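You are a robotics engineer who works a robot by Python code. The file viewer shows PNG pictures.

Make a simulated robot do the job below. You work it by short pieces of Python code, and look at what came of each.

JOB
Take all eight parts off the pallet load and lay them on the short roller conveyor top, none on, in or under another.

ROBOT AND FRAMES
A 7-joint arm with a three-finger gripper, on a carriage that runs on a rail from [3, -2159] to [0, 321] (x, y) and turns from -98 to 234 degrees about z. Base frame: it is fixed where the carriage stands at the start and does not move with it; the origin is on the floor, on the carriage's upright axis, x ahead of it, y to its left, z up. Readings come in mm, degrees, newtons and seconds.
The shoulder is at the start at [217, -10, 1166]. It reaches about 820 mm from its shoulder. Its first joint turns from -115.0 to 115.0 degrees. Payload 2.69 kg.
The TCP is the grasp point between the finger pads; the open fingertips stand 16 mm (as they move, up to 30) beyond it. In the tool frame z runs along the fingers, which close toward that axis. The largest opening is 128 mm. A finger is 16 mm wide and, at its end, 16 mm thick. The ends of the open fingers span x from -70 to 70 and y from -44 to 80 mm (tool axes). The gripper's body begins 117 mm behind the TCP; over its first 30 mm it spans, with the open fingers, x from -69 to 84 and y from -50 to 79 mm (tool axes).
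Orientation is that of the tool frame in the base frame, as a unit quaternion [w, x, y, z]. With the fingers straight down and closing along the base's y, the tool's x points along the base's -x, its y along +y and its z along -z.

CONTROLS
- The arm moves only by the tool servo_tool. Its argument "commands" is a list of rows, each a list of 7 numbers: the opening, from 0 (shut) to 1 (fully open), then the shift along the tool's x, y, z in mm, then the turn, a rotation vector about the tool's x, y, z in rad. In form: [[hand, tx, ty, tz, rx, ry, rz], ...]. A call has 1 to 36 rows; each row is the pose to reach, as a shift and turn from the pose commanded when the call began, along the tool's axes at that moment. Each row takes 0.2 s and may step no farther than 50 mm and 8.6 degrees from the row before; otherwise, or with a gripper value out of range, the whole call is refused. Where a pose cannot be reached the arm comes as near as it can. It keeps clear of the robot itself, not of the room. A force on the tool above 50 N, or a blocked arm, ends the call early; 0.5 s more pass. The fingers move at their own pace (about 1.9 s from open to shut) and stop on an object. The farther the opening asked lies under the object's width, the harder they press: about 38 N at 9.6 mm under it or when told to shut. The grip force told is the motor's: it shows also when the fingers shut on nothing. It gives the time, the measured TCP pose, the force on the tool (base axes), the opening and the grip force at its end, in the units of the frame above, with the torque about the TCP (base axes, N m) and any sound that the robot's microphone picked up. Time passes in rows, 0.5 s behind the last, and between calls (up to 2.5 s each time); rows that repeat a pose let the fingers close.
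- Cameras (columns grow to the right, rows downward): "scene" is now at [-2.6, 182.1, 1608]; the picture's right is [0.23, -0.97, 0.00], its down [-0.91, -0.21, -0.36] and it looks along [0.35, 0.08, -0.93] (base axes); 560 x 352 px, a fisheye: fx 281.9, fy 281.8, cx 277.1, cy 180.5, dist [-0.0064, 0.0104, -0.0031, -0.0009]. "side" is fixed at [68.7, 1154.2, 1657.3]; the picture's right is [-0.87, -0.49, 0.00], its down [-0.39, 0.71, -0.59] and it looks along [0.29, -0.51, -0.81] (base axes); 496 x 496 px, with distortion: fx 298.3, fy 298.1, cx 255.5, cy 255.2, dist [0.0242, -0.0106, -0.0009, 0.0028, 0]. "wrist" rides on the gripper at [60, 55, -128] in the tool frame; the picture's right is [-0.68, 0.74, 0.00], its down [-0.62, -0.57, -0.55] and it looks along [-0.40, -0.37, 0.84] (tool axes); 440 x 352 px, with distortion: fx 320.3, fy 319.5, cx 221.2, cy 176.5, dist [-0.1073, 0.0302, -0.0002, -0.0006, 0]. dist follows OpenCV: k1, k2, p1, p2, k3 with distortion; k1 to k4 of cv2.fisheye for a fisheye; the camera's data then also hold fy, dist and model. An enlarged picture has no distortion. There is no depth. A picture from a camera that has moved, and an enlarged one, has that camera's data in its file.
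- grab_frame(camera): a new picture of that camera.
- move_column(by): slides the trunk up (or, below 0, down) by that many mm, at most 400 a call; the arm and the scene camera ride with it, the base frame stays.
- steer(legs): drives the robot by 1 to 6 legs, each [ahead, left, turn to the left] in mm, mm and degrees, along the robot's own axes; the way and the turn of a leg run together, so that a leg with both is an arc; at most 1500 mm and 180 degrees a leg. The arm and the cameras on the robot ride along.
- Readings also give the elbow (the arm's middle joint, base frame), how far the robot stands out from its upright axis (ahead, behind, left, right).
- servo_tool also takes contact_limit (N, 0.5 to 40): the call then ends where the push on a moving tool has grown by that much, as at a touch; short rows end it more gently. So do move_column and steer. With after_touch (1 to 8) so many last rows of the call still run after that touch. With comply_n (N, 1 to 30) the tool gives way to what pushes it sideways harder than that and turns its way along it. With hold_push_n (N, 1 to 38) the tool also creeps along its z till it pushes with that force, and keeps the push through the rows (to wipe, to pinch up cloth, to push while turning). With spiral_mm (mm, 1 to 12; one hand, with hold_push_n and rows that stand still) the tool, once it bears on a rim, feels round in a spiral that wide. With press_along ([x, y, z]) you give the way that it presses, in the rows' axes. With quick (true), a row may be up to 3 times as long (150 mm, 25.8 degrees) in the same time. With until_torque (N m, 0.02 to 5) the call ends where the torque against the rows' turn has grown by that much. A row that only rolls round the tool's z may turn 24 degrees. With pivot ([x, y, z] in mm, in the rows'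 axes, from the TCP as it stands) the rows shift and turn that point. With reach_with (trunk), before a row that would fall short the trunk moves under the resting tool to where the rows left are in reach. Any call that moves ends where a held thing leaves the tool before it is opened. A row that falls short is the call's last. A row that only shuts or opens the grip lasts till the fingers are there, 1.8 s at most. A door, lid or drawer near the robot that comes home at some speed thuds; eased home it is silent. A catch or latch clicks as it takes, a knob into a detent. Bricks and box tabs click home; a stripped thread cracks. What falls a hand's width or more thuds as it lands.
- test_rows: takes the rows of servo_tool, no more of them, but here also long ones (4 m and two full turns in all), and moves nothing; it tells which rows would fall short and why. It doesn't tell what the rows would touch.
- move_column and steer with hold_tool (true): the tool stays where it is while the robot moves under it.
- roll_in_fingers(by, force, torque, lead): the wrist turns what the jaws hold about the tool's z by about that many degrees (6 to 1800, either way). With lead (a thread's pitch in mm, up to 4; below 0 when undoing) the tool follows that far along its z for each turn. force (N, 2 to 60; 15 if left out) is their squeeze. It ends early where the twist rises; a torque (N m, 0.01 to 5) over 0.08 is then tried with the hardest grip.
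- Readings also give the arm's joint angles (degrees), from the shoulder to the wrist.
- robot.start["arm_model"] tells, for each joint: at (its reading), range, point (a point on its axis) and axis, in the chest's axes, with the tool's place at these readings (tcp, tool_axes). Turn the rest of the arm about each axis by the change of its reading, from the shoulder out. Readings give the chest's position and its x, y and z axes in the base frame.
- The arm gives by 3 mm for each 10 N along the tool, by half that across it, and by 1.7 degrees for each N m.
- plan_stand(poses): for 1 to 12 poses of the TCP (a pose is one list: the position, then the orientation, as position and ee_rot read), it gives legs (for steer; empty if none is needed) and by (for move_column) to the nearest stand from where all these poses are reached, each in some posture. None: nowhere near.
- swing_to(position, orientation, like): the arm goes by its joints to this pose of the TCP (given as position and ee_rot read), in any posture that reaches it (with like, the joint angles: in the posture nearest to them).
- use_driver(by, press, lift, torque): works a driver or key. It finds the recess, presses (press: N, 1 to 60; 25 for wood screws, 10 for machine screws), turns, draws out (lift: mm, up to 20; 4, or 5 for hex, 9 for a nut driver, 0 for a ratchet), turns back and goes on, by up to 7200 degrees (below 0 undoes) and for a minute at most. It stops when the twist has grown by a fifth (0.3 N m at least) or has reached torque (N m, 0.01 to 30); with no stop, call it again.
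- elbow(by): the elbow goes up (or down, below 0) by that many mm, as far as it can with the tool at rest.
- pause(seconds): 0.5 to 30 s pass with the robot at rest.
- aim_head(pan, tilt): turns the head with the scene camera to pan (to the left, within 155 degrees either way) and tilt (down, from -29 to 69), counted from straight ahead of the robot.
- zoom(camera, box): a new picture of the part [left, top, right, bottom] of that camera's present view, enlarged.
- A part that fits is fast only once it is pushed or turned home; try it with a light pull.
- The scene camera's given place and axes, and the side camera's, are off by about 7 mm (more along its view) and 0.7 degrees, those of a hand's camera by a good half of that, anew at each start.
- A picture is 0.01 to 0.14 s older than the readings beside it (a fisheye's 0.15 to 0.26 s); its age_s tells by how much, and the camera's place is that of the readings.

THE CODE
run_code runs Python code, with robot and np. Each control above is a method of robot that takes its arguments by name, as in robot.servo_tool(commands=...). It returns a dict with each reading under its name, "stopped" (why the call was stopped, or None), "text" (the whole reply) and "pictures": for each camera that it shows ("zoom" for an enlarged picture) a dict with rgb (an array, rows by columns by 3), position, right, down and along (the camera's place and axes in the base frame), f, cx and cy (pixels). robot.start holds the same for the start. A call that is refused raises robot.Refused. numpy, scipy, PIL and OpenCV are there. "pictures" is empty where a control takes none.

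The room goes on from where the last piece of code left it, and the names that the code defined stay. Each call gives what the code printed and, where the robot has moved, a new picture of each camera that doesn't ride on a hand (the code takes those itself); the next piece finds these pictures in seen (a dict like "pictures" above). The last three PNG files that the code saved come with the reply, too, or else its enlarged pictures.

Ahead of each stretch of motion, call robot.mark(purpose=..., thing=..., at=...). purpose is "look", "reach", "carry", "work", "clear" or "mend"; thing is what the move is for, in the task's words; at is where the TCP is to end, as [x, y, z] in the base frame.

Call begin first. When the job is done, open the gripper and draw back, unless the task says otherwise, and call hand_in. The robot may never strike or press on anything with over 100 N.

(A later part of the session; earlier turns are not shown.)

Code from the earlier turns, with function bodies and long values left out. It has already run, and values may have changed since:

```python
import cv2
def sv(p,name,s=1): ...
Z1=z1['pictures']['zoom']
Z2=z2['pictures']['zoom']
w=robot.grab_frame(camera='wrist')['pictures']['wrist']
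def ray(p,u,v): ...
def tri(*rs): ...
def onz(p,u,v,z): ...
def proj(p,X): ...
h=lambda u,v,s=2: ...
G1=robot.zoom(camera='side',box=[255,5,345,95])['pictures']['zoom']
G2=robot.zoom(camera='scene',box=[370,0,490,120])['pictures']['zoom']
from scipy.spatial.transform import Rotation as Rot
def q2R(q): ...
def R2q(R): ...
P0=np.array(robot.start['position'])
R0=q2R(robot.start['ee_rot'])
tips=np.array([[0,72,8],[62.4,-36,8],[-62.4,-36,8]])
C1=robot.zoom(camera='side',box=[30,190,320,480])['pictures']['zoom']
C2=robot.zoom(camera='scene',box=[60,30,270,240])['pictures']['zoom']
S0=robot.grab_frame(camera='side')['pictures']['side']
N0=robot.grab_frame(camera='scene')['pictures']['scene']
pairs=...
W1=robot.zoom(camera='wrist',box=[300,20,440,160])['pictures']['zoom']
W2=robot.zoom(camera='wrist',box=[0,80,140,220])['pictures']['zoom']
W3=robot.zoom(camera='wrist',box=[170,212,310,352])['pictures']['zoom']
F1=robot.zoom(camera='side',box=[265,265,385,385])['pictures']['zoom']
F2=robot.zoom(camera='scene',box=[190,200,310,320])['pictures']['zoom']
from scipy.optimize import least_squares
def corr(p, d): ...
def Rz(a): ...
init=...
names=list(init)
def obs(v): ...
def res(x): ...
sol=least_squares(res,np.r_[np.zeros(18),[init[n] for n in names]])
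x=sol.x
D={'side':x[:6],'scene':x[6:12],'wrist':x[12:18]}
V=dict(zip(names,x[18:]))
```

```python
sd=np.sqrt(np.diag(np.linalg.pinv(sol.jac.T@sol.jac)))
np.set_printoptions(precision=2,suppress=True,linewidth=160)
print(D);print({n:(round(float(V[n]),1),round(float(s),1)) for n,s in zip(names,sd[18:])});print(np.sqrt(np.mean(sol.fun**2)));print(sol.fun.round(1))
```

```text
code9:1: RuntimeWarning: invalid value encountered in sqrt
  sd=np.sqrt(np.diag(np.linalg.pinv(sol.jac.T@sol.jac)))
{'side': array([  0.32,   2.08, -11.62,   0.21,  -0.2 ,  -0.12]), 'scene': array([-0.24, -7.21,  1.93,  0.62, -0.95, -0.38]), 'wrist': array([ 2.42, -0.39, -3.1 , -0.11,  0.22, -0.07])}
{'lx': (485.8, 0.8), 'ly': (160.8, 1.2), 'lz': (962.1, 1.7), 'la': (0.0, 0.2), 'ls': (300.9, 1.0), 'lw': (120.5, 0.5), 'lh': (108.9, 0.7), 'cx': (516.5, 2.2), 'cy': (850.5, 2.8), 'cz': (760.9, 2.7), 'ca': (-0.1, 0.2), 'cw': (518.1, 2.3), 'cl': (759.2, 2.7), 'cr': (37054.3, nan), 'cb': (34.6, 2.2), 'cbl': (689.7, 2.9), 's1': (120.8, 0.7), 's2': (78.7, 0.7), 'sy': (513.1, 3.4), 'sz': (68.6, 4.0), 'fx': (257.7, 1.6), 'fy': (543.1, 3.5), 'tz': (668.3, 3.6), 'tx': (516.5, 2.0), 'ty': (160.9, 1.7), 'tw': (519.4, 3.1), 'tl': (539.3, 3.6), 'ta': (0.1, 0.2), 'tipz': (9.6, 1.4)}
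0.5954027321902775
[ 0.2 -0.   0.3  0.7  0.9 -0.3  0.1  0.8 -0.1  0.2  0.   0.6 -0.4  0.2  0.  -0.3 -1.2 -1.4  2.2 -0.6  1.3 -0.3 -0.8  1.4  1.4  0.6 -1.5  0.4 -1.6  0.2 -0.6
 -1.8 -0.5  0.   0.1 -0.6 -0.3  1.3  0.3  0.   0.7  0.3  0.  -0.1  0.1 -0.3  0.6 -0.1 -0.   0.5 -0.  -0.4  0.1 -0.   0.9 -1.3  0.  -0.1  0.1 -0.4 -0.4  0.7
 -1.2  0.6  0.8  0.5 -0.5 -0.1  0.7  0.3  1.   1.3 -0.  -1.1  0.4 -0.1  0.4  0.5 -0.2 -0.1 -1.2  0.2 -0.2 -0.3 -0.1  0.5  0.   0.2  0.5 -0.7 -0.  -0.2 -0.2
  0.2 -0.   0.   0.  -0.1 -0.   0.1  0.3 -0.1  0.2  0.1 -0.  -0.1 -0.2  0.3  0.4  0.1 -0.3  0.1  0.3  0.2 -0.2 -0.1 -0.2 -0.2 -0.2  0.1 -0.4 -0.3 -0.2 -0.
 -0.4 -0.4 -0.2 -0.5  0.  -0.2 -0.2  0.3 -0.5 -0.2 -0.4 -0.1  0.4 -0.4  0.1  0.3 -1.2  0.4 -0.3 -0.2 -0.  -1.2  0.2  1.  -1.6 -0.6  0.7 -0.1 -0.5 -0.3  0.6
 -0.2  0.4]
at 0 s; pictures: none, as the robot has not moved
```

```python
AM=robot.start['arm_model'];q0=np.array(AM['at']);JP=np.array(AM['point']);JA=np.array(AM['axis']);JA/=np.linalg.norm(JA,axis=1)[:,None];RG=np.array(AM['range'])
def fk(q,stand=(0,0,1186)):
    R=Rz(stand[1]);t=np.array([0,stand[0],stand[2]],float);pts=[];axs=[]
    for i in range(7):
        pts.append(R@JP[i]+t);axs.append(R@JA[i])
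        Ri=Rot.from_rotvec(JA[i]*np.radians(q[i]-q0[i])).as_matrix()
        t=t+R@(JP[i]-Ri@JP[i]);R=R@Ri
    return R@np.array(AM['tcp'])+t,R@np.diag([-1.,1,-1]),np.array(pts),np.array(axs)
print(fk(np.zeros(7)))
H1=robot.zoom(camera='side',box=[350,50,490,190])['pictures']['zoom']
H2=robot.zoom(camera='scene',box=[250,140,460,350])['pictures']['zoom']
sv(H1,'a.png',2);sv(H2,'b.png',2)
cs=lambda p:corr(p,D['side']);cn=lambda p:corr(p,D['scene']);cw=lambda p:corr(p,D['wrist'])
print('sign BL',*tri(ray(cs(S0),*h(229,462)),ray(cn(C2),*h(750,221))))
print('sign BR',*tri(ray(cs(S0),*h(402,306)),ray(cn(Z2),*h(433,71))))
for uv,y in (((72,279),808),((319,137),292)):
    o,d=ray(cs(S0),*h(*uv));print('sign top',o+d*(y-o[1])/d[1])
for k,(a,b) in pairs.items():
    print(k,*tri(ray(cs(C1),*h(*a)),ray(cn(C2),*h(*b))))
print('right bench corner',*tri(ray(cs(S0),*h(710,180)),ray(cn(N0),519,199)))
```

```text
(array([ 216.98,   -0.02, 1986.28]), array([[ 1.,  0.,  0.],
       [-0.,  1., -0.],
       [-0.,  0.,  1.]]), array([[  60.  ,    0.  , 1086.  ],
       [ 216.99,    0.04, 1166.  ],
       [ 216.99,    0.04, 1186.  ],
       [ 252.12,    0.05, 1473.17],
       [ 216.93,   -0.01, 1547.78],
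       [ 216.95,   -0.01, 1706.28],
       [ 216.96,   -0.01, 1776.28]]), array([[ 0.  ,  0.  , -1.  ],
       [ 0.  ,  0.  , -1.  ],
       [-0.  ,  1.  ,  0.  ],
       [-0.  ,  1.  , -0.  ],
       [ 0.  , -0.  ,  1.  ],
       [-0.  ,  0.87,  0.5 ],
       [-0.  , -0.  ,  1.  ]]))
sign BL [827.35 807.83 878.12] [0.8, 0.8]
sign BR [829.3  290.68 875.06] [1.2, 1.2]
sign top [ 959.31  808.   1187.28]
sign top [ 956.79  292.   1185.45]
plate R far [772.58 471.26 762.93] [0.6, 0.6]
plate R near [257.23 470.48 761.72] [2.6, 2.6]
plate L far [ 776.16 1229.92  761.93] [0.2, 0.2]
plate L near [ 258.91 1230.59  759.13] [0.7, 0.7]
rail near R outer [257.42 480.44 745.05] [1.0, 1.0]
rail near R inner [275.18 481.83 744.46] [1.0, 1.0]
rail near L outer [ 257.24 1223.72  741.03] [0.9, 0.9]
rail near L inner [ 274.81 1224.74  739.82] [0.0, 0.0]
rail far L outer [ 776.01 1226.58  740.26] [0.8, 0.8]
rail far R outer [771.07 481.11 744.21] [1.0, 1.0]
bolt L [ 256.23 1195.89  726.56] [0.7, 0.7]
bolt R [253.97 506.29 726.94] [0.9, 0.9]
blue corner [ 344.51 1288.56  852.48] [4.4, 4.4]
right bench corner [ 436.36 -629.1   850.7 ] [0.9, 0.9]
at 0 s; pictures: a.png, b.png
```

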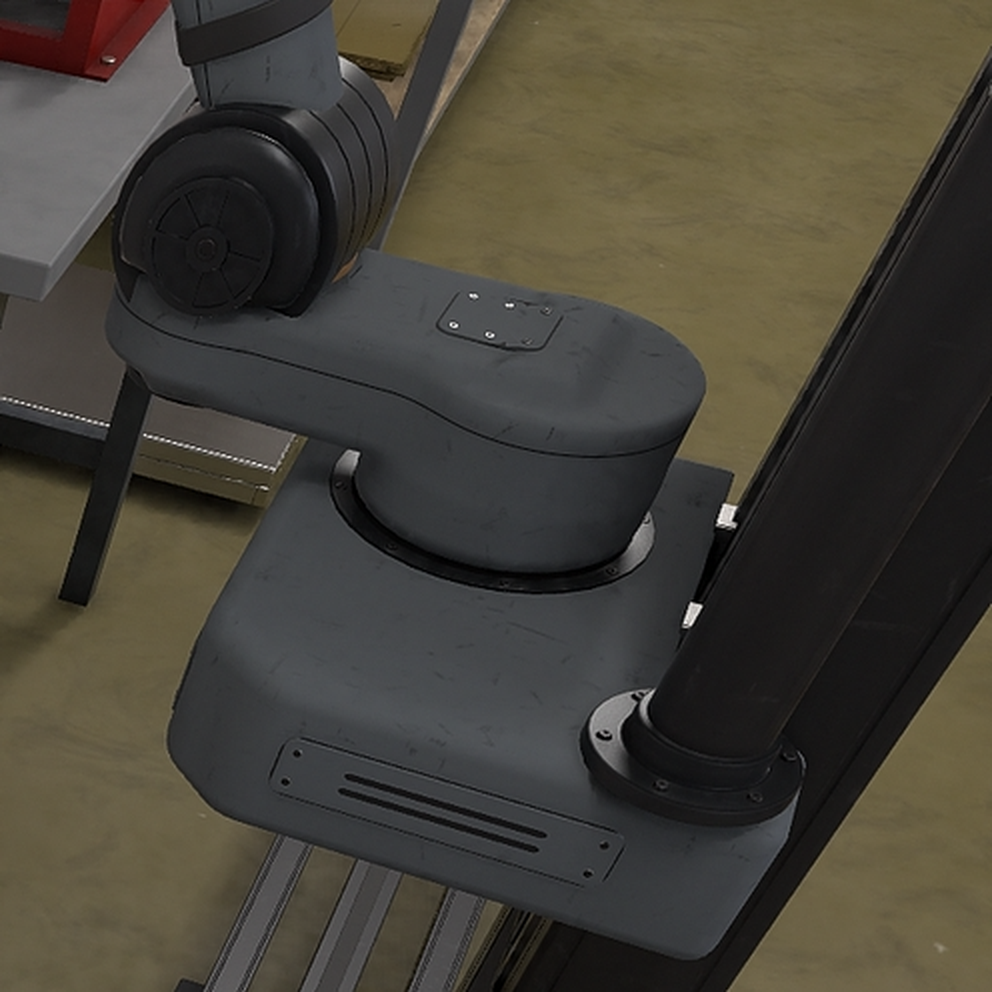

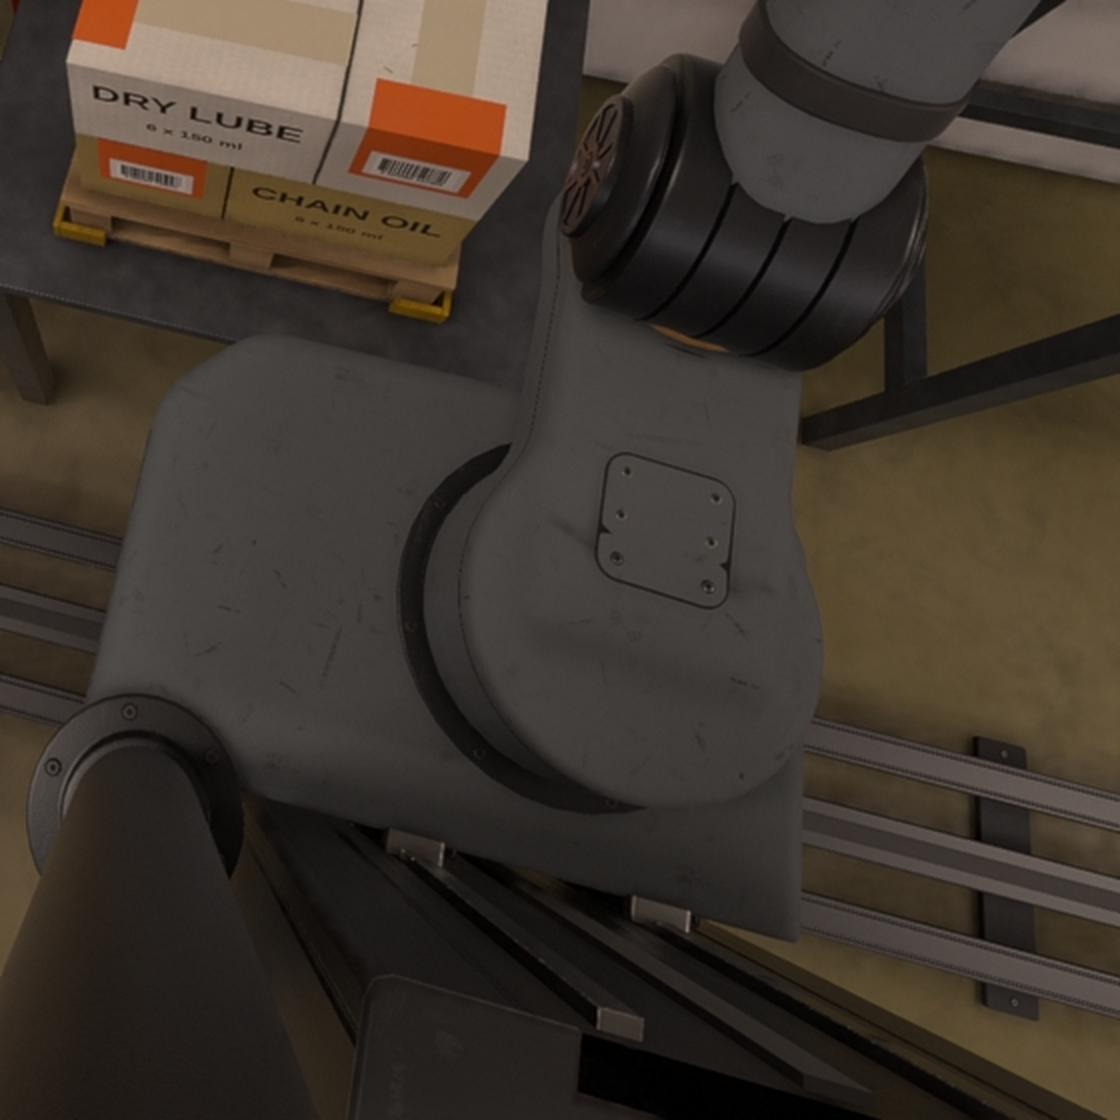

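```python
for k,(a,b) in {'flange bolt':((603,735),(129,712)),'back right':((733,470),(799,940)),'front left':((215,640),(200,385)),'plate':((454,325),(627,470))}.items():
    print(k,*tri(ray(cs(H1),*h(*a)),ray(cn(H2),*h(*b))))
for uv in ((215,812),(700,958)):
    o,d=ray(cs(H1),*h(*uv));print(o+d*(215-o[1])/d[1])
def rz(a):c,s=np.cos(a),np.sin(a);return np.array([[c,-s,0],[s,c,0],[0,0,1]])
def ry(a):c,s=np.cos(a),np.sin(a);return np.array([[c,0,s],[0,1,0],[-s,0,c]])
L1=np.hypot(35.15,287.2);a1=np.arctan2(35.15,287.2);L2=np.hypot(35.15,233.1);a2=np.arctan2(-35.15,233.1)
A6=np.array([0,np.sqrt(3)/2,.5]);K6=np.array([[0,-A6[2],A6[1]],[A6[2],0,0],[-A6[1],0,0]])
wrap=lambda a:(a+np.pi)%(2*np.pi)-np.pi
def ik(P,R,stand,q1):
    Rs=rz(np.radians(stand[1]));p=Rs.T@(P-np.array([0,stand[0],stand[2]]));R=Rs.T@R
    W=p-280*R[:,2];t1=np.radians(q1);S=np.array([60+157*np.cos(t1),-157*np.sin(t1),0]);d=W-S
    yaw=np.arctan2(d[1],d[0]);t2=wrap(-yaw-t1);r=np.hypot(d[0],d[1]);Dd=np.hypot(r,d[2])
    c=(Dd**2-L1**2-L2**2)/(2*L1*L2)
    if abs(c)>1:return []
    b=np.arccos(c);u=np.arctan2(r,d[2])-np.arctan2(L2*np.sin(b),L1+L2*np.cos(b));t3=u-a1;t4=u+b-a2-t3
    M=(rz(yaw)@ry(t3+t4)).T@R;c6=(M[2,2]-.25)/.75
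    if c6<-1:return []
    out=[]
    for sg in (1,-1):
        t6=sg*np.arccos(min(c6,1));R6=np.eye(3)+np.sin(t6)*K6+(1-np.cos(t6))*K6@K6
        t5=wrap(np.arctan2(M[1,2],M[0,2])-np.arctan2(R6[1,2],R6[0,2]));N=(rz(t5)@R6).T@M;t7=np.arctan2(N[1,0],N[0,0])
        out.append(np.degrees([t1,t2,t3,t4,t5,t6,t7]))
    return out
print(ik(P0,R0,(0,0,1186),3.52))
def dbox(X,lo,hi): return np.linalg.norm(np.maximum(0,np.maximum(np.array(lo)-X,X-np.array(hi))),axis=-1)
def spheres(P,R,stand,q):
    Rs=rz(np.radians(stand[1]));o=np.array([0,stand[0],stand[2]]);t=np.radians(q)
    S=o+Rs@np.array([60+157*np.cos(t[0]),-157*np.sin(t[0]),0]);E=S+Rs@rz(-t[0]-t[1])@ry(t[2])@np.array([35.15,0,287.2]);W=P-280*R[:,2]
    X=[E,(E+W)/2,W,P-220*R[:,2],P-150*R[:,2],P+R@np.array([60,55,-138]),P-60*R[:,2],P];r=[65,50,55,45,62,25,80,80]
    return np.array(X),np.array(r),S
def selfclear(P,R,stand,q):
    X,r,S=spheres(P,R,stand,q);Rs=rz(np.radians(stand[1]));o=np.array([0,stand[0],stand[2]]);Y=(X-o)@Rs
    c=[dbox(Y,(-70,-90,-215),(165,215,-110))-r,dbox(Y,(-75,135,-110),(15,215,500))-r,dbox(Y,(-200,-80,-1200),(-50,80,500))-r,
       np.linalg.norm(X-S,axis=1)-80-r,np.linalg.norm(X-S+[0,0,60],axis=1)-65-r,np.linalg.norm(Y-[60,0,-75],axis=1)-85-r]
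    return np.min(c)
def gframe(sx,sy,k=0,tilt=0):
    # sx,sy: inward directions from the corner; k: which finger lies on top
    e=np.radians(35.264-tilt);hz=np.array([sx,sy,0])/np.sqrt(2)
    z=hz*np.cos(e)-np.array([0,0,1])*np.sin(e);y=hz*np.sin(e)+np.array([0,0,1])*np.cos(e)
    return np.stack([np.cross(y,z),y,z],1)@rz(np.radians(120*k))
def gp(c,sx,sy,k=0): 
    R=gframe(sx,sy,k);return np.array(c,float)+72*R[:,2],R
def best(P,R,stand,sg=None):
    b=(-999,None)
    for q1 in range(-110,111,10):
        for i,q in enumerate(ik(P,R,stand,q1)):
            if sg is not None and i!=sg:continue
            m=np.minimum(q-RG[:,0],RG[:,1]-q);m[3]=min(m[3],q[3]-25);m[0]+=15
            s=min(m[:6].min(),selfclear(P,R,stand,q)/2)
            if s>b[0]:b=(s,q)
    return b
NL=[gp(c,1,-1) for c in [(336,311,962),(456,311,962),(336,131,962),(516,191,962),(336,311,852),(516,311,852),(336,191,852),(456,131,852)]]
NR=[gp(c,1,1) for c in [(336,11,962),(336,131,962),(516,11,962),(456,191,962),(336,11,852),(336,191,852),(456,11,852),(516,131,852)]]
PL=[gp(c,1,1) for c in [(540,960,852),(310,960,852),(600,510,852),(300,510,852)]]
import time;t=time.time()
for y in (-100,0,100,200,320):
  for hd in (0,45,90):
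    for z in (1050,1186,1300):
        st=(y,hd,z)
        print(st,*[[int(max(-9,best(*p,st)[0])) for p in G] for G in (NL,NR,PL)])
print(time.time()-t)
```

```text
flange bolt [ -23.82  181.19 1091.29] [0.5, 0.5]
back right [ -41.36  -98.16 1081.92] [0.0, 0.0]
front left [ 134.28  181.04 1080.85] [13.0, 13.0]
plate [ 108.14   14.69 1167.23] [0.2, 0.2]
[ 116.53  215.   1021.2 ]
[-101.87  215.   1023.3 ]
[array([  3.52,   3.28,  20.38,  97.61, -20.3 ,  72.99, -27.1 ]), array([   3.52,    3.28,   20.38,   97.61, -159.7 ,  -72.99, -166.5 ])]
(-100, 0, 1050) [55, 55, 35, 59, 57, 39, 47, 51] [-1, 4, 29, 26, 1, 2, 21, 33] [-9, -9, 30, 56]
(-100, 0, 1186) [59, 51, 38, 58, 52, 9, 55, 60] [-1, -1, 31, 28, -2, -2, 30, 42] [-9, -9, -9, 60]
(-100, 0, 1300) [51, 31, 40, 59, 13, -9, 53, 53] [-2, -2, 39, 37, 15, 32, 48, 53] [-9, -9, -9, 39]
(-100, 45, 1050) [57, 60, 33, 60, 60, 51, 42, 45] [3, 4, 33, 27, 3, 9, 22, 35] [-9, -9, 41, 55]
(-100, 45, 1186) [58, 60, 34, 58, 59, 29, 52, 55] [5, 5, 35, 27, 7, 21, 33, 45] [-9, -9, 12, 58]
(-100, 45, 1300) [60, 45, 44, 60, 33, -9, 53, 53] [7, 5, 45, 37, 34, 39, 48, 53] [-9, -9, -9, 52]
(-100, 90, 1050) [58, 60, 33, 56, 60, 46, 41, 48] [11, 11, 42, 31, 11, 15, 30, 39] [-9, -9, 30, 52]
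(-100, 90, 1186) [59, 59, 33, 60, 59, 21, 51, 57] [11, 11, 42, 35, 22, 24, 40, 49] [-9, -9, -9, 58]
(-100, 90, 1300) [60, 41, 42, 60, 33, -9, 53, 53] [23, 21, 52, 43, 39, 41, 53, 53] [-9, -9, -9, 52]
(0, 0, 1050) [51, 58, 22, 52, 54, 60, 29, 38] [4, -1, 31, 20, 4, 2, 24, 30] [-9, -9, 60, 41]
(0, 0, 1186) [55, 59, 3, 52, 56, 55, 26, 47] [0, -1, 35, 22, 0, -2, 35, 39] [-9, -9, 44, 49]
(0, 0, 1300) [55, 59, 3, 57, 53, 18, 45, 53] [0, -2, 43, 31, 33, 30, 51, 53] [-9, -9, -9, 53]
(0, 45, 1050) [42, 58, 18, 49, 44, 60, 28, 34] [12, 1, 37, 22, 13, -1, 28, 32] [-9, -9, 60, 37]
(0, 45, 1186) [46, 58, 19, 52, 53, 60, 37, 43] [13, 0, 41, 25, 22, -7, 38, 42] [-9, -9, 50, 46]
(0, 45, 1300) [54, 59, 29, 60, 53, 30, 53, 53] [22, 0, 48, 34, 39, 30, 53, 53] [-9, -9, 8, 53]
(0, 90, 1050) [43, 58, 20, 53, 45, 59, 27, 40] [17, 8, 45, 30, 19, 10, 35, 42] [-9, -9, 59, 37]
(0, 90, 1186) [47, 58, 24, 57, 53, 56, 37, 50] [21, 13, 50, 30, 30, 20, 44, 50] [-9, -9, 40, 46]
(0, 90, 1300) [54, 57, 34, 57, 53, 21, 53, 53] [31, 21, 57, 39, 40, 38, 53, 53] [-9, -9, -9, 53]
(100, 0, 1050) [35, 43, 8, 39, 35, 53, 2, 27] [17, 3, 39, 20, 18, 0, 31, 33] [-9, -9, 57, 13]
(100, 0, 1186) [35, 47, -1, 39, 35, 59, -2, 36] [18, -1, 39, 20, 26, -2, 40, 43] [-9, -9, 60, 10]
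(100, 0, 1300) [35, 54, -2, 49, 48, 50, 32, 52] [26, -2, 49, 30, 44, 26, 53, 53] [-9, -9, 37, 38]
(100, 45, 1050) [30, 43, 8, 40, 31, 50, 14, 26] [25, 7, 44, 23, 25, 6, 37, 35] [-9, -9, 57, 20]
(100, 45, 1186) [33, 43, 10, 41, 41, 58, 26, 36] [25, 12, 48, 26, 34, 14, 46, 44] [-9, -9, 59, 30]
(100, 45, 1300) [41, 53, 19, 51, 53, 53, 42, 50] [34, 21, 56, 35, 52, 33, 53, 53] [-9, -9, 40, 47]
(100, 90, 1050) [30, 44, 13, 44, 30, 56, 17, 33] [21, 18, 53, 32, 27, 13, 44, 43] [-9, -9, 57, 23]
(100, 90, 1186) [31, 48, 13, 44, 39, 57, 26, 43] [28, 18, 57, 33, 34, 23, 55, 52] [-9, -9, 60, 33]
(100, 90, 1300) [39, 55, 24, 54, 53, 48, 43, 53] [34, 27, 47, 43, 35, 40, 39, 49] [-9, -9, 27, 48]
(200, 0, 1050) [18, 31, 1, 31, 3, 42, 2, 22] [30, 12, 52, 21, 32, 7, 44, 40] [-9, 24, 50, -9]
(200, 0, 1186) [0, 35, -1, 35, 0, 51, -2, 32] [34, 16, 52, 26, 42, 4, 54, 49] [-9, -9, 58, -9]
(200, 0, 1300) [0, 43, -2, 43, 33, 53, 33, 47] [43, 26, 57, 35, 53, 33, 53, 53] [-9, -9, 52, 20]
(200, 45, 1050) [16, 31, 1, 35, 18, 42, 6, 22] [39, 20, 56, 30, 41, 14, 49, 44] [-9, 46, 51, 8]
(200, 45, 1186) [19, 34, -9, 35, 27, 51, 5, 31] [42, 24, 60, 32, 50, 26, 58, 55] [-9, 21, 60, 19]
(200, 45, 1300) [27, 42, -9, 45, 44, 53, 33, 49] [50, 34, 60, 42, 53, 42, 48, 53] [-9, -9, 52, 36]
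(200, 90, 1050) [19, 37, 7, 39, 21, 47, 11, 29] [22, 20, 46, 38, 27, 23, 47, 53] [-9, 48, 59, 12]
(200, 90, 1186) [21, 37, 12, 40, 29, 57, 21, 38] [27, 27, 41, 41, 30, 31, 37, 54] [-9, 25, 58, 19]
(200, 90, 1300) [29, 47, 21, 49, 47, 53, 39, 53] [30, 36, 32, 49, 27, 40, 20, 37] [-9, -9, 42, 38]
(320, 0, 1050) [4, 23, 1, 29, 2, 33, 1, 20] [51, 30, 57, 36, 53, 23, 59, 52] [37, 59, 44, -9]
(320, 0, 1186) [-1, 26, -1, 31, -2, 42, -2, 31] [55, 34, 59, 38, 60, 34, 59, 57] [3, 57, 54, -9]
(320, 0, 1300) [-2, 35, -2, 39, 33, 53, 15, 47] [59, 43, 55, 47, 53, 48, 37, 53] [-9, 25, 53, 8]
(320, 45, 1050) [4, 24, 8, 33, 6, 35, 3, 26] [54, 39, 49, 42, 57, 31, 57, 58] [49, 56, 48, -9]
(320, 45, 1186) [5, 24, 9, 36, 5, 45, 6, 36] [57, 42, 47, 42, 48, 41, 45, 60] [26, 59, 57, -9]
(320, 45, 1300) [5, 32, 20, 45, 33, 53, 34, 51] [48, 50, 35, 53, 32, 53, 11, 40] [-9, 41, 53, 8]
(320, 90, 1050) [11, 27, 13, 42, 11, 39, 11, 34] [22, 22, 17, 52, 27, 27, 24, 43] [42, 60, 57, 5]
(320, 90, 1186) [11, 31, 18, 42, 21, 49, 22, 43] [27, 27, 16, 52, 17, 34, 5, 33] [15, 60, 60, 15]
(320, 90, 1300) [21, 40, 27, 52, 39, 53, 39, 53] [17, 30, -9, 47, -9, 31, -9, 9] [-9, 42, 47, 33]
3.4978744983673096
at 0 s; pictures: none, as the robot has not moved
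```

```python
order='BACDFEGH'
PICK=dict(B=(336,11,962),A=(336,131,962),C=(516,11,962),D=(456,191,962),F=(336,11,852),E=(336,191,852),G=(456,11,852),H=(516,131,852))
DIM={k:((180,120,110) if k in 'BDEG' else (120,180,110)) for k in order}
PLACE=dict(B=(566,929,854),D=(566,785,854),E=(566,645,854),G=(566,500,854),A=(426,1010,854),C=(286,1010,854),F=(426,800,854),H=(286,800,854))
for st in [(320,20,1186),(320,35,1186),(320,50,1186)]:
    print(st)
    for nm,c in [('B',PICK['B']),('Bpre',(280,-45,1020)),('Apre',(280,75,1020)),('Bup',(400,40,1100)),('mid',(540,250,1100)),('mid2',(560,450,1050)),('mid3',(560,700,950)),('Bplace',PLACE['B']),('Epre',(280,135,910)),('G',PICK['G']),('Gpl',PLACE['G']),('Gback',(510,445,910)),('Hpl',PLACE['H']),('Cpl',PLACE['C'])]:
        print(' ',nm,*[(int(b[0]),None if b[1] is None else b[1].round().astype(int).tolist()) for b in (best(*gp(c,1,1),st,0),best(*gp(c,1,1),st,1))])
```

```text
(320, 20, 1186)
  B (55, [30, 79, 67, 84, 9, 92, -96]) (48, [30, 79, 67, 84, -116, -92, 138])
  Bpre (60, [50, 64, 58, 86, 1, 101, -99]) (50, [40, 76, 62, 75, -113, -109, 151])
  Apre (38, [30, 88, 50, 108, 6, 87, -102]) (38, [30, 88, 50, 108, -124, -87, 129])
  Bup (53, [20, 81, 47, 87, 8, 105, -87]) (53, [20, 81, 47, 87, -105, -105, 159])
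  mid (42, [-20, 92, 42, 98, 38, 80, -69]) (42, [-20, 92, 42, 98, -96, -80, 156])
  mid2 (39, [-50, 96, 45, 108, 73, 59, -72]) (39, [-50, 96, 45, 108, -76, -59, 139])
  mid3 (46, [-80, 88, 68, 84, 117, 40, -73]) (53, [-70, 78, 65, 94, -34, -44, 120])
  Bplace (17, [-10, -27, 96, 42, -145, 18, -126]) (26, [-30, 0, 92, 52, 19, -22, 86])
  Epre (35, [20, 99, 68, 108, 16, 68, -106]) (35, [20, 99, 68, 108, -127, -68, 111])
  G (57, [60, 25, 83, 82, 41, 72, -94]) (57, [60, 25, 83, 82, -99, -72, 126])
  Gpl (47, [-50, 88, 80, 93, 96, 61, -98]) (47, [70, -79, 79, 99, 0, -62, 107])
  Gback (34, [-50, 100, 68, 110, 86, 63, -104]) (34, [-50, 100, 68, 110, -60, -63, 110])
  Hpl (27, [30, -107, 81, 88, -136, 56, -117]) (37, [10, -88, 79, 103, 70, -66, 110])
  Cpl (38, [-30, -39, 88, 64, -125, 44, -133]) (50, [-60, 2, 84, 76, 57, -45, 84])
(320, 35, 1186)
  B (58, [50, 73, 67, 84, 11, 92, -95]) (49, [50, 73, 67, 84, -115, -92, 139])
  Bpre (57, [70, 57, 58, 85, 3, 101, -97]) (50, [60, 69, 62, 75, -113, -109, 151])
  Apre (43, [40, 92, 53, 100, 4, 92, -101]) (42, [40, 92, 53, 100, -121, -92, 134])
  Bup (59, [40, 75, 47, 87, 9, 105, -87]) (59, [40, 75, 47, 87, -105, -105, 159])
  mid (47, [0, 87, 42, 97, 38, 81, -69]) (47, [0, 87, 42, 97, -96, -81, 157])
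  mid2 (38, [-30, 92, 45, 108, 71, 60, -73]) (38, [-30, 92, 45, 108, -77, -60, 139])
  mid3 (48, [-60, 85, 67, 87, 116, 42, -76]) (50, [-50, 75, 64, 97, -34, -47, 119])
  Bplace (17, [10, -32, 95, 43, -147, 18, -125]) (30, [-10, -5, 91, 55, 18, -24, 88])
  Epre (38, [40, 93, 68, 108, 17, 68, -106]) (38, [40, 93, 68, 108, -126, -68, 111])
  G (49, [70, 32, 85, 74, 36, 76, -90]) (49, [70, 32, 85, 74, -102, -76, 133])
  Gpl (50, [-30, 84, 80, 94, 95, 61, -99]) (50, [-30, 84, 80, 94, -53, -61, 114])
  Gback (37, [-30, 97, 68, 110, 84, 64, -104]) (37, [-30, 97, 68, 110, -61, -64, 110])
  Hpl (24, [50, -110, 81, 88, -138, 56, -116]) (42, [30, -92, 79, 104, 69, -66, 110])
  Cpl (37, [-10, -44, 87, 67, -127, 45, -132]) (55, [-40, -4, 83, 80, 56, -48, 88])
(320, 50, 1186)
  B (57, [70, 66, 67, 84, 13, 91, -94]) (50, [70, 66, 67, 84, -114, -91, 139])
  Bpre (47, [80, 62, 62, 76, 0, 107, -97]) (47, [80, 62, 62, 76, -112, -107, 151])
  Apre (46, [60, 85, 53, 101, 6, 91, -100]) (43, [60, 85, 53, 101, -120, -91, 134])
  Bup (60, [60, 68, 47, 86, 11, 104, -85]) (59, [60, 68, 47, 86, -104, -104, 160])
  mid (50, [20, 82, 43, 97, 38, 81, -69]) (50, [20, 82, 43, 97, -96, -81, 157])
  mid2 (39, [-10, 88, 45, 108, 70, 60, -73]) (39, [-10, 88, 45, 108, -77, -60, 140])
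  mid3 (49, [-40, 82, 67, 89, 115, 43, -77]) (53, [-40, 82, 67, 89, -43, -43, 125])
  Bplace (14, [30, -36, 97, 40, -142, 16, -129]) (31, [0, 4, 90, 56, 10, -25, 94])
  Epre (39, [50, 96, 69, 102, 15, 73, -104]) (39, [50, 96, 69, 102, -124, -73, 117])
  G (39, [80, 38, 88, 64, 31, 81, -86]) (39, [80, 38, 88, 64, -103, -81, 141])
  Gpl (53, [-10, 80, 80, 93, 94, 61, -99]) (53, [-10, 80, 80, 93, -53, -61, 114])
  Gback (37, [-10, 93, 68, 109, 83, 64, -104]) (37, [-10, 93, 68, 109, -63, -64, 110])
  Hpl (21, [70, -113, 81, 88, -140, 56, -116]) (39, [50, -95, 79, 103, 67, -66, 110])
  Cpl (36, [10, -49, 87, 67, -127, 45, -131]) (58, [-30, 5, 82, 83, 50, -49, 92])
at 0 s; pictures: none, as the robot has not moved
```

```python
poses=[list(map(float,gp(c,1,1,-1)[0]))+R2q(gp(c,1,1,-1)[1]) for c in [PICK['B'],PICK['A'],PICK['C'],PICK['E'],PICK['G'],PLACE['B'],PLACE['A'],PLACE['H'],PLACE['G']]]
r=robot.plan_stand(poses=poses);print(r)
st=(320,35,1186)
for k in (-1,0):
    P,R=gp((336-75,11-75,962+75),1,1,k);s,q=best(P,R,st,1);print(k,s,q,P)
    for t in np.linspace(0,1,9):
        p,Rr,_,_=fk(q0+(q-q0)*t,st);print(round(t,2),p.round(),Rr[:,2])
```

```text
{'stopped': None, 'text': 'legs: None\nby: None', 'legs': None, 'by': None, 'pictures': {}}
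-1 51.3820112444906 [  70.     59.7    59.2    77.57 -112.62 -109.94   31.8 ] [302.57 -22.43 995.43]
0.0 [ 497.  604. 1084.] [ 0.  0. -1.]
0.12 [ 654.  458. 1083.] [ 0.34 -0.15 -0.93]
0.25 [ 754.  303. 1106.] [ 0.59 -0.26 -0.77]
0.38 [ 797.  165. 1127.] [ 0.74 -0.3  -0.61]
0.5 [ 787.   56. 1127.] [ 0.83 -0.23 -0.51]
0.62 [ 727.  -20. 1101.] [ 0.86 -0.09 -0.51]
0.75 [ 620.  -60. 1058.] [ 0.82  0.1  -0.56]
0.88 [ 474.  -60. 1016.] [ 0.72  0.33 -0.61]
1.0 [303. -22. 995.] [ 0.58  0.58 -0.58]
0 51.3820112444906 [  70.     59.7    59.2    77.57 -112.62 -109.94  151.8 ] [302.57 -22.43 995.43]
0.0 [ 497.  604. 1084.] [ 0.  0. -1.]
0.12 [ 654.  458. 1083.] [ 0.34 -0.15 -0.93]
0.25 [ 754.  303. 1106.] [ 0.59 -0.26 -0.77]
0.38 [ 797.  165. 1127.] [ 0.74 -0.3  -0.61]
0.5 [ 787.   56. 1127.] [ 0.83 -0.23 -0.51]
0.62 [ 727.  -20. 1101.] [ 0.86 -0.09 -0.51]
0.75 [ 620.  -60. 1058.] [ 0.82  0.1  -0.56]
0.88 [ 473.  -60. 1016.] [ 0.72  0.33 -0.61]
1.0 [302. -22. 995.] [ 0.58  0.58 -0.58]
at 0 s; pictures: scene, side
```

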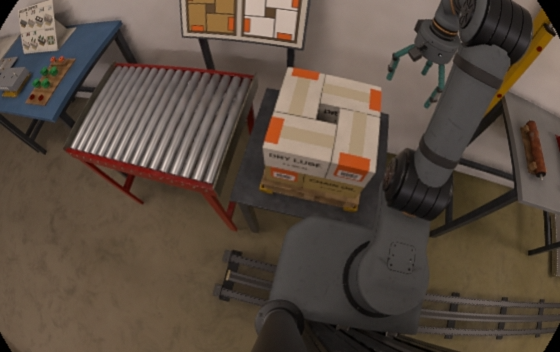

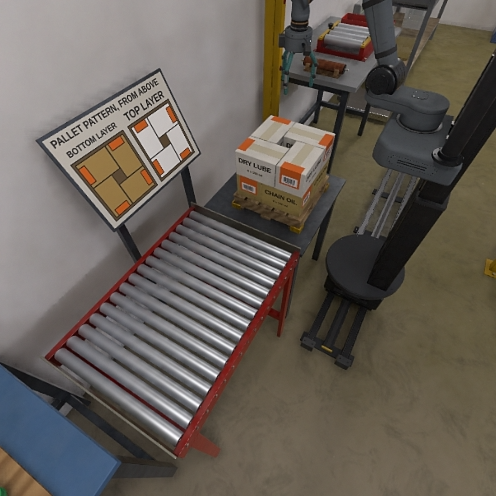

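```python
def ps(cs_):
    t=time.time();r=robot.plan_stand(poses=[list(map(float,gp(c,1,1,-1)[0]))+R2q(gp(c,1,1,-1)[1]) for c in cs_]);return r['legs'],r['by'],round(time.time()-t,1)
for k in 'BAHG': print('place',k,ps([PLACE[k]]))
for k in 'BAE': print('pick',k,ps([PICK[k]]))
print('B both',ps([PICK['B'],PLACE['B']]))
print('picks',ps(list(PICK.values())))
```

```text
place B ([[-0.4, 318.0, 0.0], [0.0, 0.0, 30.0]], -200.0, 0.4)
place A ([[-0.4, 318.0, 0.0], [0.0, 0.0, 60.0]], -200.0, 0.3)
place H ([[-0.4, 301.2, 0.0]], 0.0, 0.3)
place G ([[-0.1, 76.2, 0.0]], 0.0, 0.5)
pick B ([], 100.0, 0.5)
pick A ([], 100.0, 0.5)
pick E ([], 0.0, 0.5)
B both ([[-0.4, 318.0, 0.0], [0.0, 0.0, 15.0]], -100.0, 0.4)
picks ([], 100.0, 0.5)
at 0 s; pictures: scene, side
```

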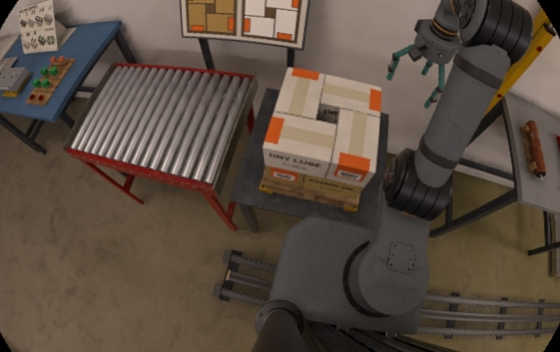

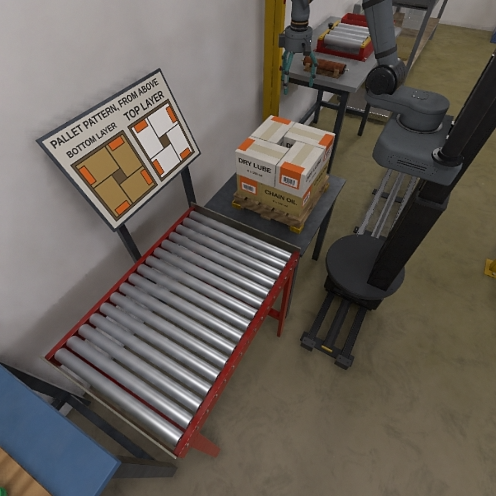

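```python
def show(r):
    global LAST
    if 'position' in r: LAST=r
    print({k:r.get(k) for k in ('stopped','t','position','ee_rot','force','wrist_torque','finger_gap','gripper_force','joint angles')})
robot.mark(purpose='reach',thing='near right part of the top layer',at=[497,604,1085])
r=robot.steer(legs=[[-0.4,318,0],[0,0,35]]);LAST=r;print(r['text'])
```

```text
t: 3.9
position: [497.6, 596.9, 1084.6]
ee_rot: [0.0, -0.299, 0.954, 0.0]
force: [-0.6, -0.7, 0.0]
wrist_torque: [0.02, 0.0, 0.01]
finger_gap: 127.8
gripper_force: 0.0
joint angles: [3.5, 3.3, 20.5, 97.6, -20.4, 72.9, -27.1]
elbow: [302.5, 495.0, 1443.0]
trunk travel left (down, up): [-803.0, 187.0]
robot x, y, heading: [-2.6, 315.7, 34.6]
stands out: [650.0, 1625.0, 246.0, 2280.0]
chest position: [-0.2, 315.6, 1185.8]
chest axes: [[0.8225, 0.5687, -0.0001], [-0.5687, 0.8225, 0.0003], [0.0002, -0.0002, 1.0]]
head pan, tilt: [13.1, 68.8]
at 4 s; pictures: scene, side
```

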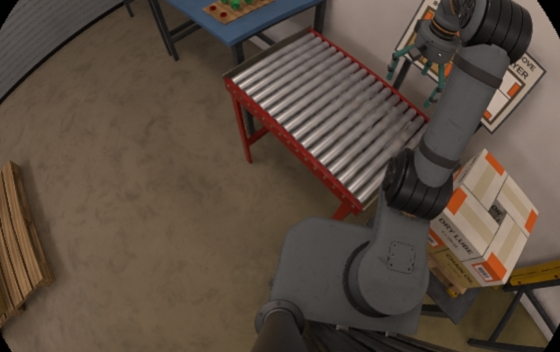

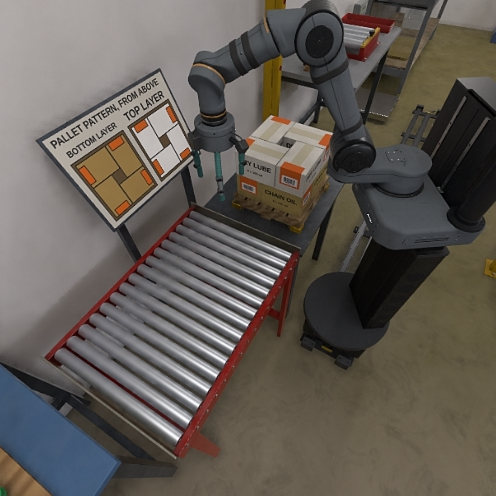

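```python
ST=(315.6,34.66,1186)
def boxedges(c,d,R=np.eye(3)):
    c=np.array(c,float);E=[]
    for ax in range(3):
        for i in (0,1):
            for j in (0,1):
                a=np.insert([i,j],ax,0);b=np.insert([i,j],ax,1);s=np.array([d[0],d[1],-d[2]])
                E.append((c+R@(a*s),c+R@(b*s)))
    return E
def overlay(p,edges=(),pts=(),s=2):
    im=cv2.resize(p['rgb'],None,fx=s,fy=s,interpolation=cv2.INTER_CUBIC)
    for a,b in edges:
        X=np.linspace(a,b,12)
        if ((X-p['position'])@p['along']).min()<20: continue
        for u in (proj(p,X)+.5)*s-.5:
            if abs(u).max()<5000: cv2.circle(im,tuple(np.round(u).astype(int)),1,(0,255,0),-1)
    for X in pts:
        u=(proj(p,X)[0]+.5)*s-.5;cv2.circle(im,tuple(np.round(u).astype(int)),3,(255,0,255),-1)
    return im
def zoomat(cam,X,half):
    p=robot.grab_frame(camera=cam)['pictures'][cam];u,v=proj(corr(p,D[cam]),X)[0];H,W=p['rgb'].shape[:2]
    u=min(max(u,half),W-half);v=min(max(v,half),H-half)
    return robot.zoom(camera=cam,box=[int(u-half),int(v-half),int(u-half)+2*half,int(v-half)+2*half])['pictures']['zoom']
def cur(): return np.array(LAST['position']),q2R(LAST['ee_rot'])
P1,R1=cur()
G3=zoomat('side',P1,45);Z3=zoomat('scene',[486,161,900],72);w1=robot.grab_frame(camera='wrist')['pictures']['wrist']
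ALLE=[e for k in order for e in boxedges(PICK[k],DIM[k])]
CONV=boxedges((257.5,471,761),(518,759,0))
sv(overlay(cs(G3),pts=P1+(tips+[0,0,1.6])@R1.T),'a.png');sv(overlay(cn(Z3),ALLE),'b.png');sv(overlay(cw(w1),ALLE+CONV),'c.png')
for c in [(570,480,1120),(570,400,1120)]:
    P,R=gp(c,1,1,-1);q=ik(P,R,ST,0)[1];print(q,P)
    for t in np.linspace(0,1,5):
        p,Rr,_,_=fk(q0+(q-q0)*t,ST);print(round(t,2),p.round(),Rr[:,2])
print(robot.test_rows(commands=[[1,0,0,-10,0,0,0]]))
```

```text
[  0.    50.91  23.98 129.99 -67.8  -53.97  16.44] [ 611.57  521.57 1078.43]
0.0 [ 498.  597. 1084.] [ 0.  0. -1.]
0.25 [ 617.  502. 1070.] [ 0.37 -0.11 -0.92]
0.5 [ 681.  459. 1075.] [ 0.62 -0.03 -0.79]
0.75 [ 680.  473. 1074.] [ 0.69  0.23 -0.68]
1.0 [ 612.  522. 1078.] [ 0.58  0.58 -0.58]
[  0.    65.04  28.02 121.46 -81.61 -62.01  24.71] [ 611.57  441.57 1078.43]
0.0 [ 498.  597. 1084.] [ 0.  0. -1.]
0.25 [ 643.  473. 1080.] [ 0.42 -0.15 -0.89]
0.5 [ 714.  405. 1094.] [ 0.68 -0.08 -0.73]
0.75 [ 705.  403. 1088.] [ 0.74  0.2  -0.64]
1.0 [ 611.  442. 1078.] [ 0.58  0.58 -0.58]
{'stopped': None, 'text': 'every row is in reach', 'every row is in reach': '', 'pictures': {}}
at 4 s; pictures: scene, side, a.png, b.png, c.png
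```

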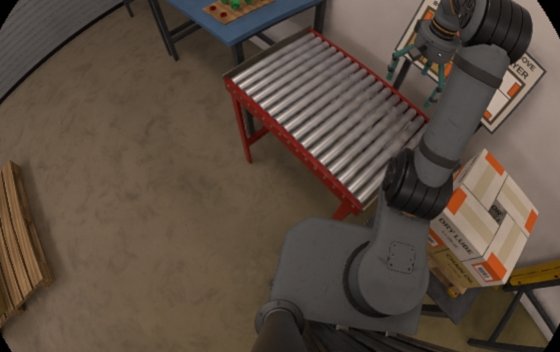

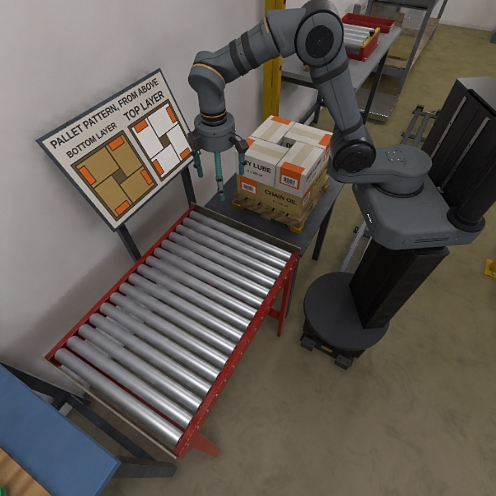

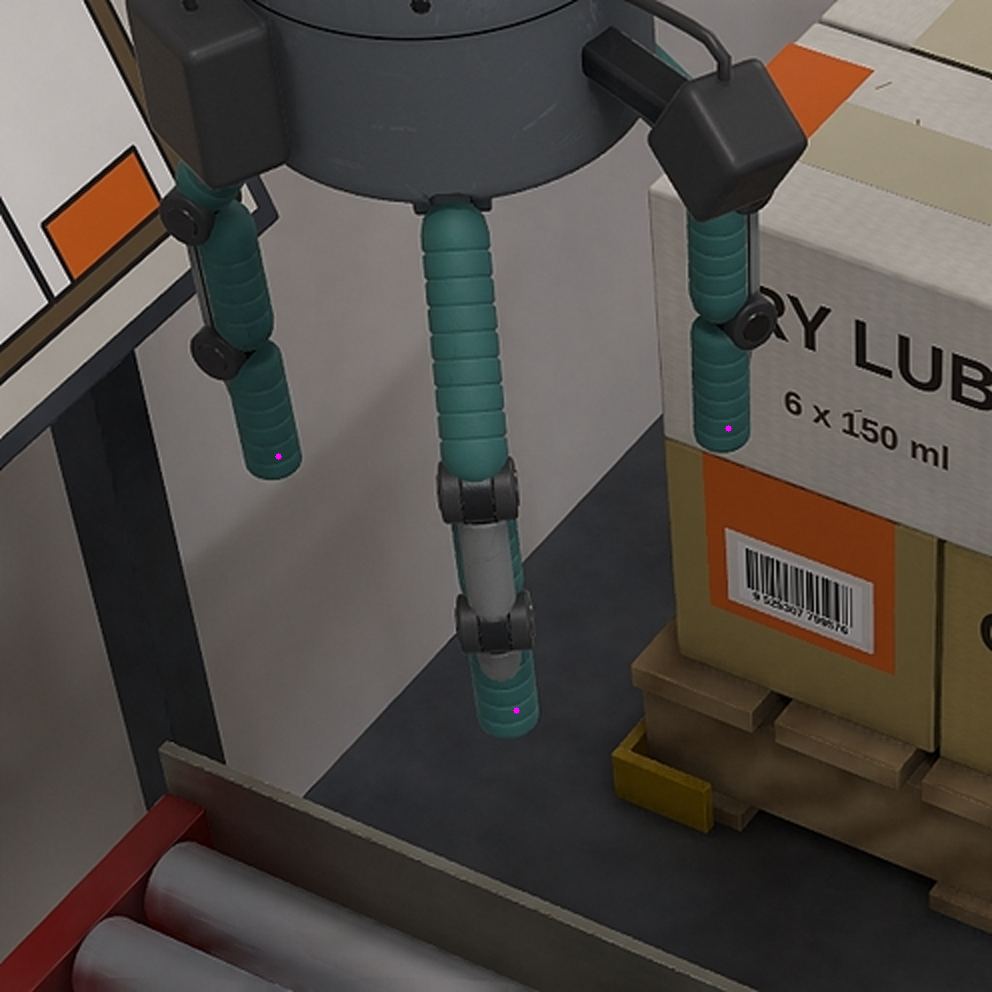

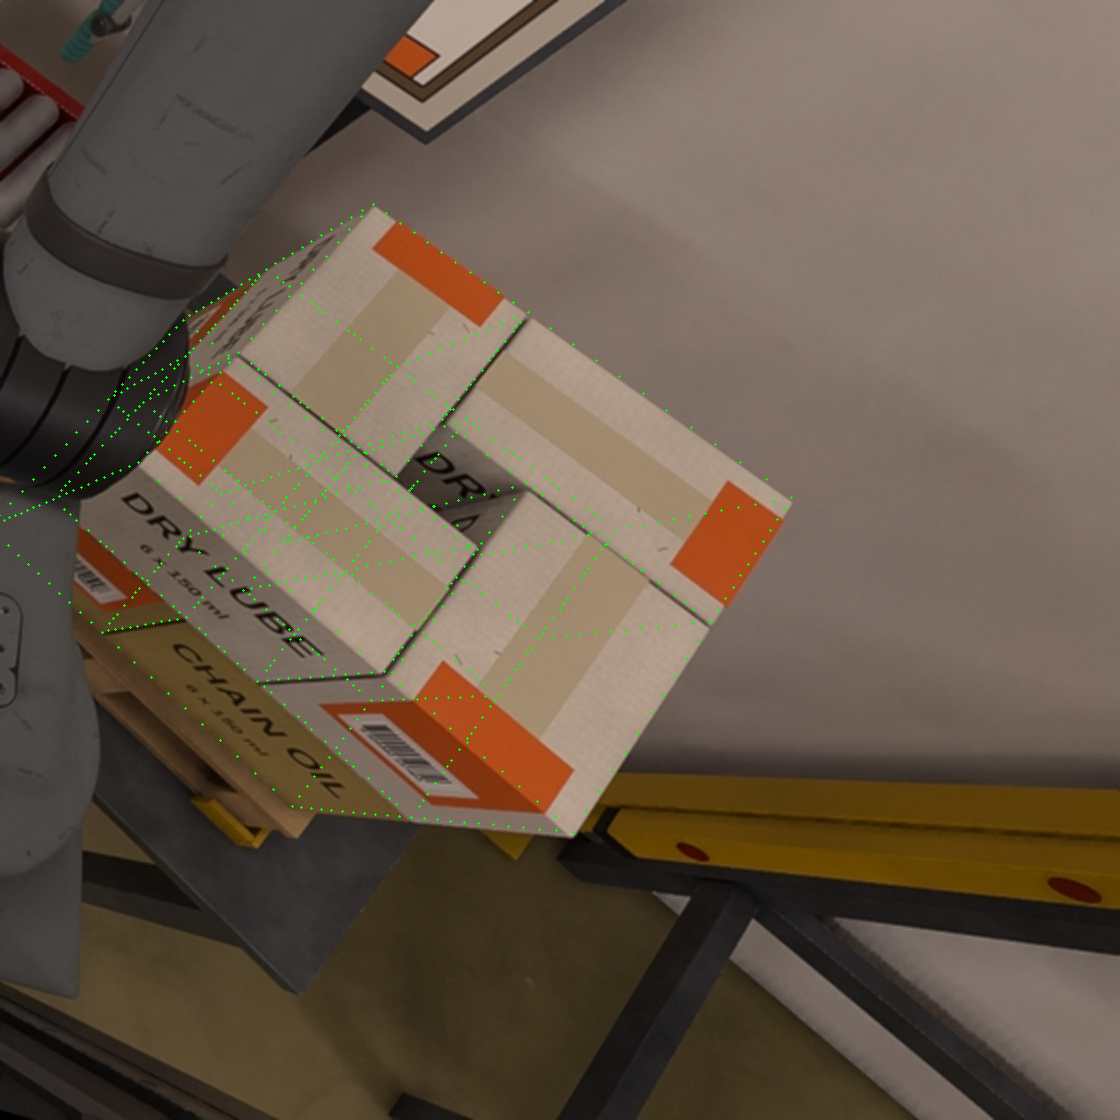

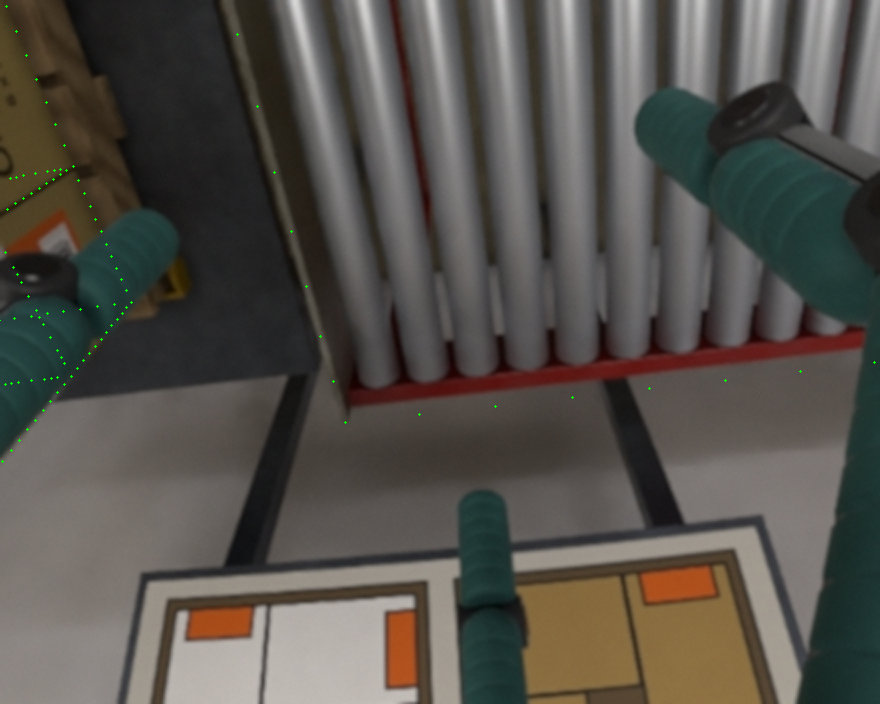

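```python
for P,hd,q1 in [((620,200,1110),-10,10),((600,120,1110),-10,20),((560,60,1110),-10,30),((560,60,1110),10,30)]:
    P=np.array(P,float);R=Rz(hd-45)@gframe(1,1,-1);q=ik(P,R,ST,q1)[1];print(q,P,selfclear(P,R,ST,q))
    u=(P-P1)/np.linalg.norm(P-P1)
    for t in np.linspace(0,1,7):
        p,Rr,_,_=fk(q0+(q-q0)*t,ST);print('  ',round(t,2),p.round(),Rr[:,2],round(np.linalg.norm(np.cross(p-P1,u))),round((p+tips@Rr.T)[:,2].min()))
```

```text
[ 10.    65.53  16.56 131.65 -46.06 -35.59  11.1 ] [ 620.  200. 1110.] 130.01599255285288
   0.0 [ 498.  597. 1084.] [ 0.  0. -1.] 1 1076
   0.17 [ 574.  505. 1073.] [ 0.21 -0.07 -0.98] 49 1054
   0.33 [ 624.  414. 1073.] [ 0.38 -0.14 -0.91] 71 1045
   0.5 [ 649.  333. 1080.] [ 0.52 -0.19 -0.84] 71 1046
   0.67 [ 654.  268. 1088.] [ 0.63 -0.21 -0.75] 55 1052
   0.83 [ 642.  224. 1098.] [ 0.72 -0.19 -0.66] 30 1062
   1.0 [ 620.  200. 1110.] [ 0.8  -0.14 -0.58] 0 1076
[ 20.    67.58  19.39 126.61 -62.05 -41.35  21.53] [ 600.  120. 1110.] 140.37020719938647
   0.0 [ 498.  597. 1084.] [ 0.  0. -1.] 1 1076
   0.17 [ 590.  481. 1076.] [ 0.24 -0.11 -0.97] 68 1054
   0.33 [ 646.  365. 1082.] [ 0.42 -0.21 -0.89] 97 1050
   0.5 [ 668.  264. 1093.] [ 0.55 -0.27 -0.79] 97 1055
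   0.67 [ 663.  188. 1102.] [ 0.65 -0.28 -0.7 ] 76 1062
   0.83 [ 639.  139. 1107.] [ 0.74 -0.23 -0.64] 42 1068
   1.0 [ 600.  120. 1110.] [ 0.8  -0.14 -0.58] 0 1076
[ 30.    68.51  20.07 125.37 -71.36 -48.32  26.34] [ 560.   60. 1110.] 142.91862739949391
   0.0 [ 498.  597. 1084.] [ 0.  0. -1.] 1 1076
   0.17 [ 602.  460. 1079.] [ 0.26 -0.13 -0.96] 88 1055
   0.33 [ 658.  323. 1089.] [ 0.44 -0.25 -0.86] 128 1054
   0.5 [ 673.  207. 1103.] [ 0.57 -0.32 -0.76] 129 1062
   0.67 [ 655.  122. 1111.] [ 0.67 -0.32 -0.67] 102 1068
   0.83 [ 615.   73. 1112.] [ 0.74 -0.26 -0.62] 56 1071
   1.0 [ 560.   60. 1110.] [ 0.8  -0.14 -0.58] 0 1076
[ 30.    74.    30.97 104.81 -91.2  -68.98  42.27] [ 560.   60. 1110.] 144.34298419004392
   0.0 [ 498.  597. 1084.] [ 0.  0. -1.] 1 1076
   0.17 [ 638.  449. 1089.] [ 0.34 -0.16 -0.93] 122 1061
   0.33 [ 718.  303. 1119.] [ 0.58 -0.28 -0.77] 186 1078
   0.5 [ 743.  184. 1146.] [ 0.73 -0.3  -0.61] 200 1098
   0.67 [ 722.  103. 1152.] [ 0.81 -0.23 -0.54] 171 1104
   0.83 [ 659.   62. 1136.] [ 0.84 -0.07 -0.54] 102 1092
   1.0 [ 560.   60. 1110.] [ 0.8   0.14 -0.58] 0 1076
at 4 s; pictures: none, as the robot has not moved
```

```python
P=np.array([560,60,1110.]);R=Rz(-55)@gframe(1,1,-1);q=ik(P,R,ST,30)[1]
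robot.mark(purpose='reach',thing='near right part of the top layer',at=P.tolist())
r=robot.swing_to(position=P.tolist(),orientation=R2q(R),like=q.tolist());show(r)
w2=robot.grab_frame(camera='wrist')['pictures']['wrist'];sv(overlay(cw(w2),ALLE+CONV),'c.png')
P2,R2=cur();G4=zoomat('side',P2,40);G5=zoomat('scene',P2,50)
sv(overlay(cs(G4),pts=P2+(tips+[0,0,1.6])@R2.T),'a.png');sv(overlay(cn(G5),pts=P2+(tips+[0,0,1.6])@R2.T),'b.png')
```

```text
{'stopped': None, 't': 7.3, 'position': [559.7, 60.0, 1110.1], 'ee_rot': [0.432, -0.156, 0.875, -0.156], 'force': [0.6, -0.4, -0.3], 'wrist_torque': [0.0, 0.02, 0.01], 'finger_gap': 127.8, 'gripper_force': 0.1, 'joint angles': [28.9, 69.9, 20.7, 124.4, -72.2, -48.7, 27.1]}
at 7 s; pictures: scene, side, c.png, a.png, b.png
```

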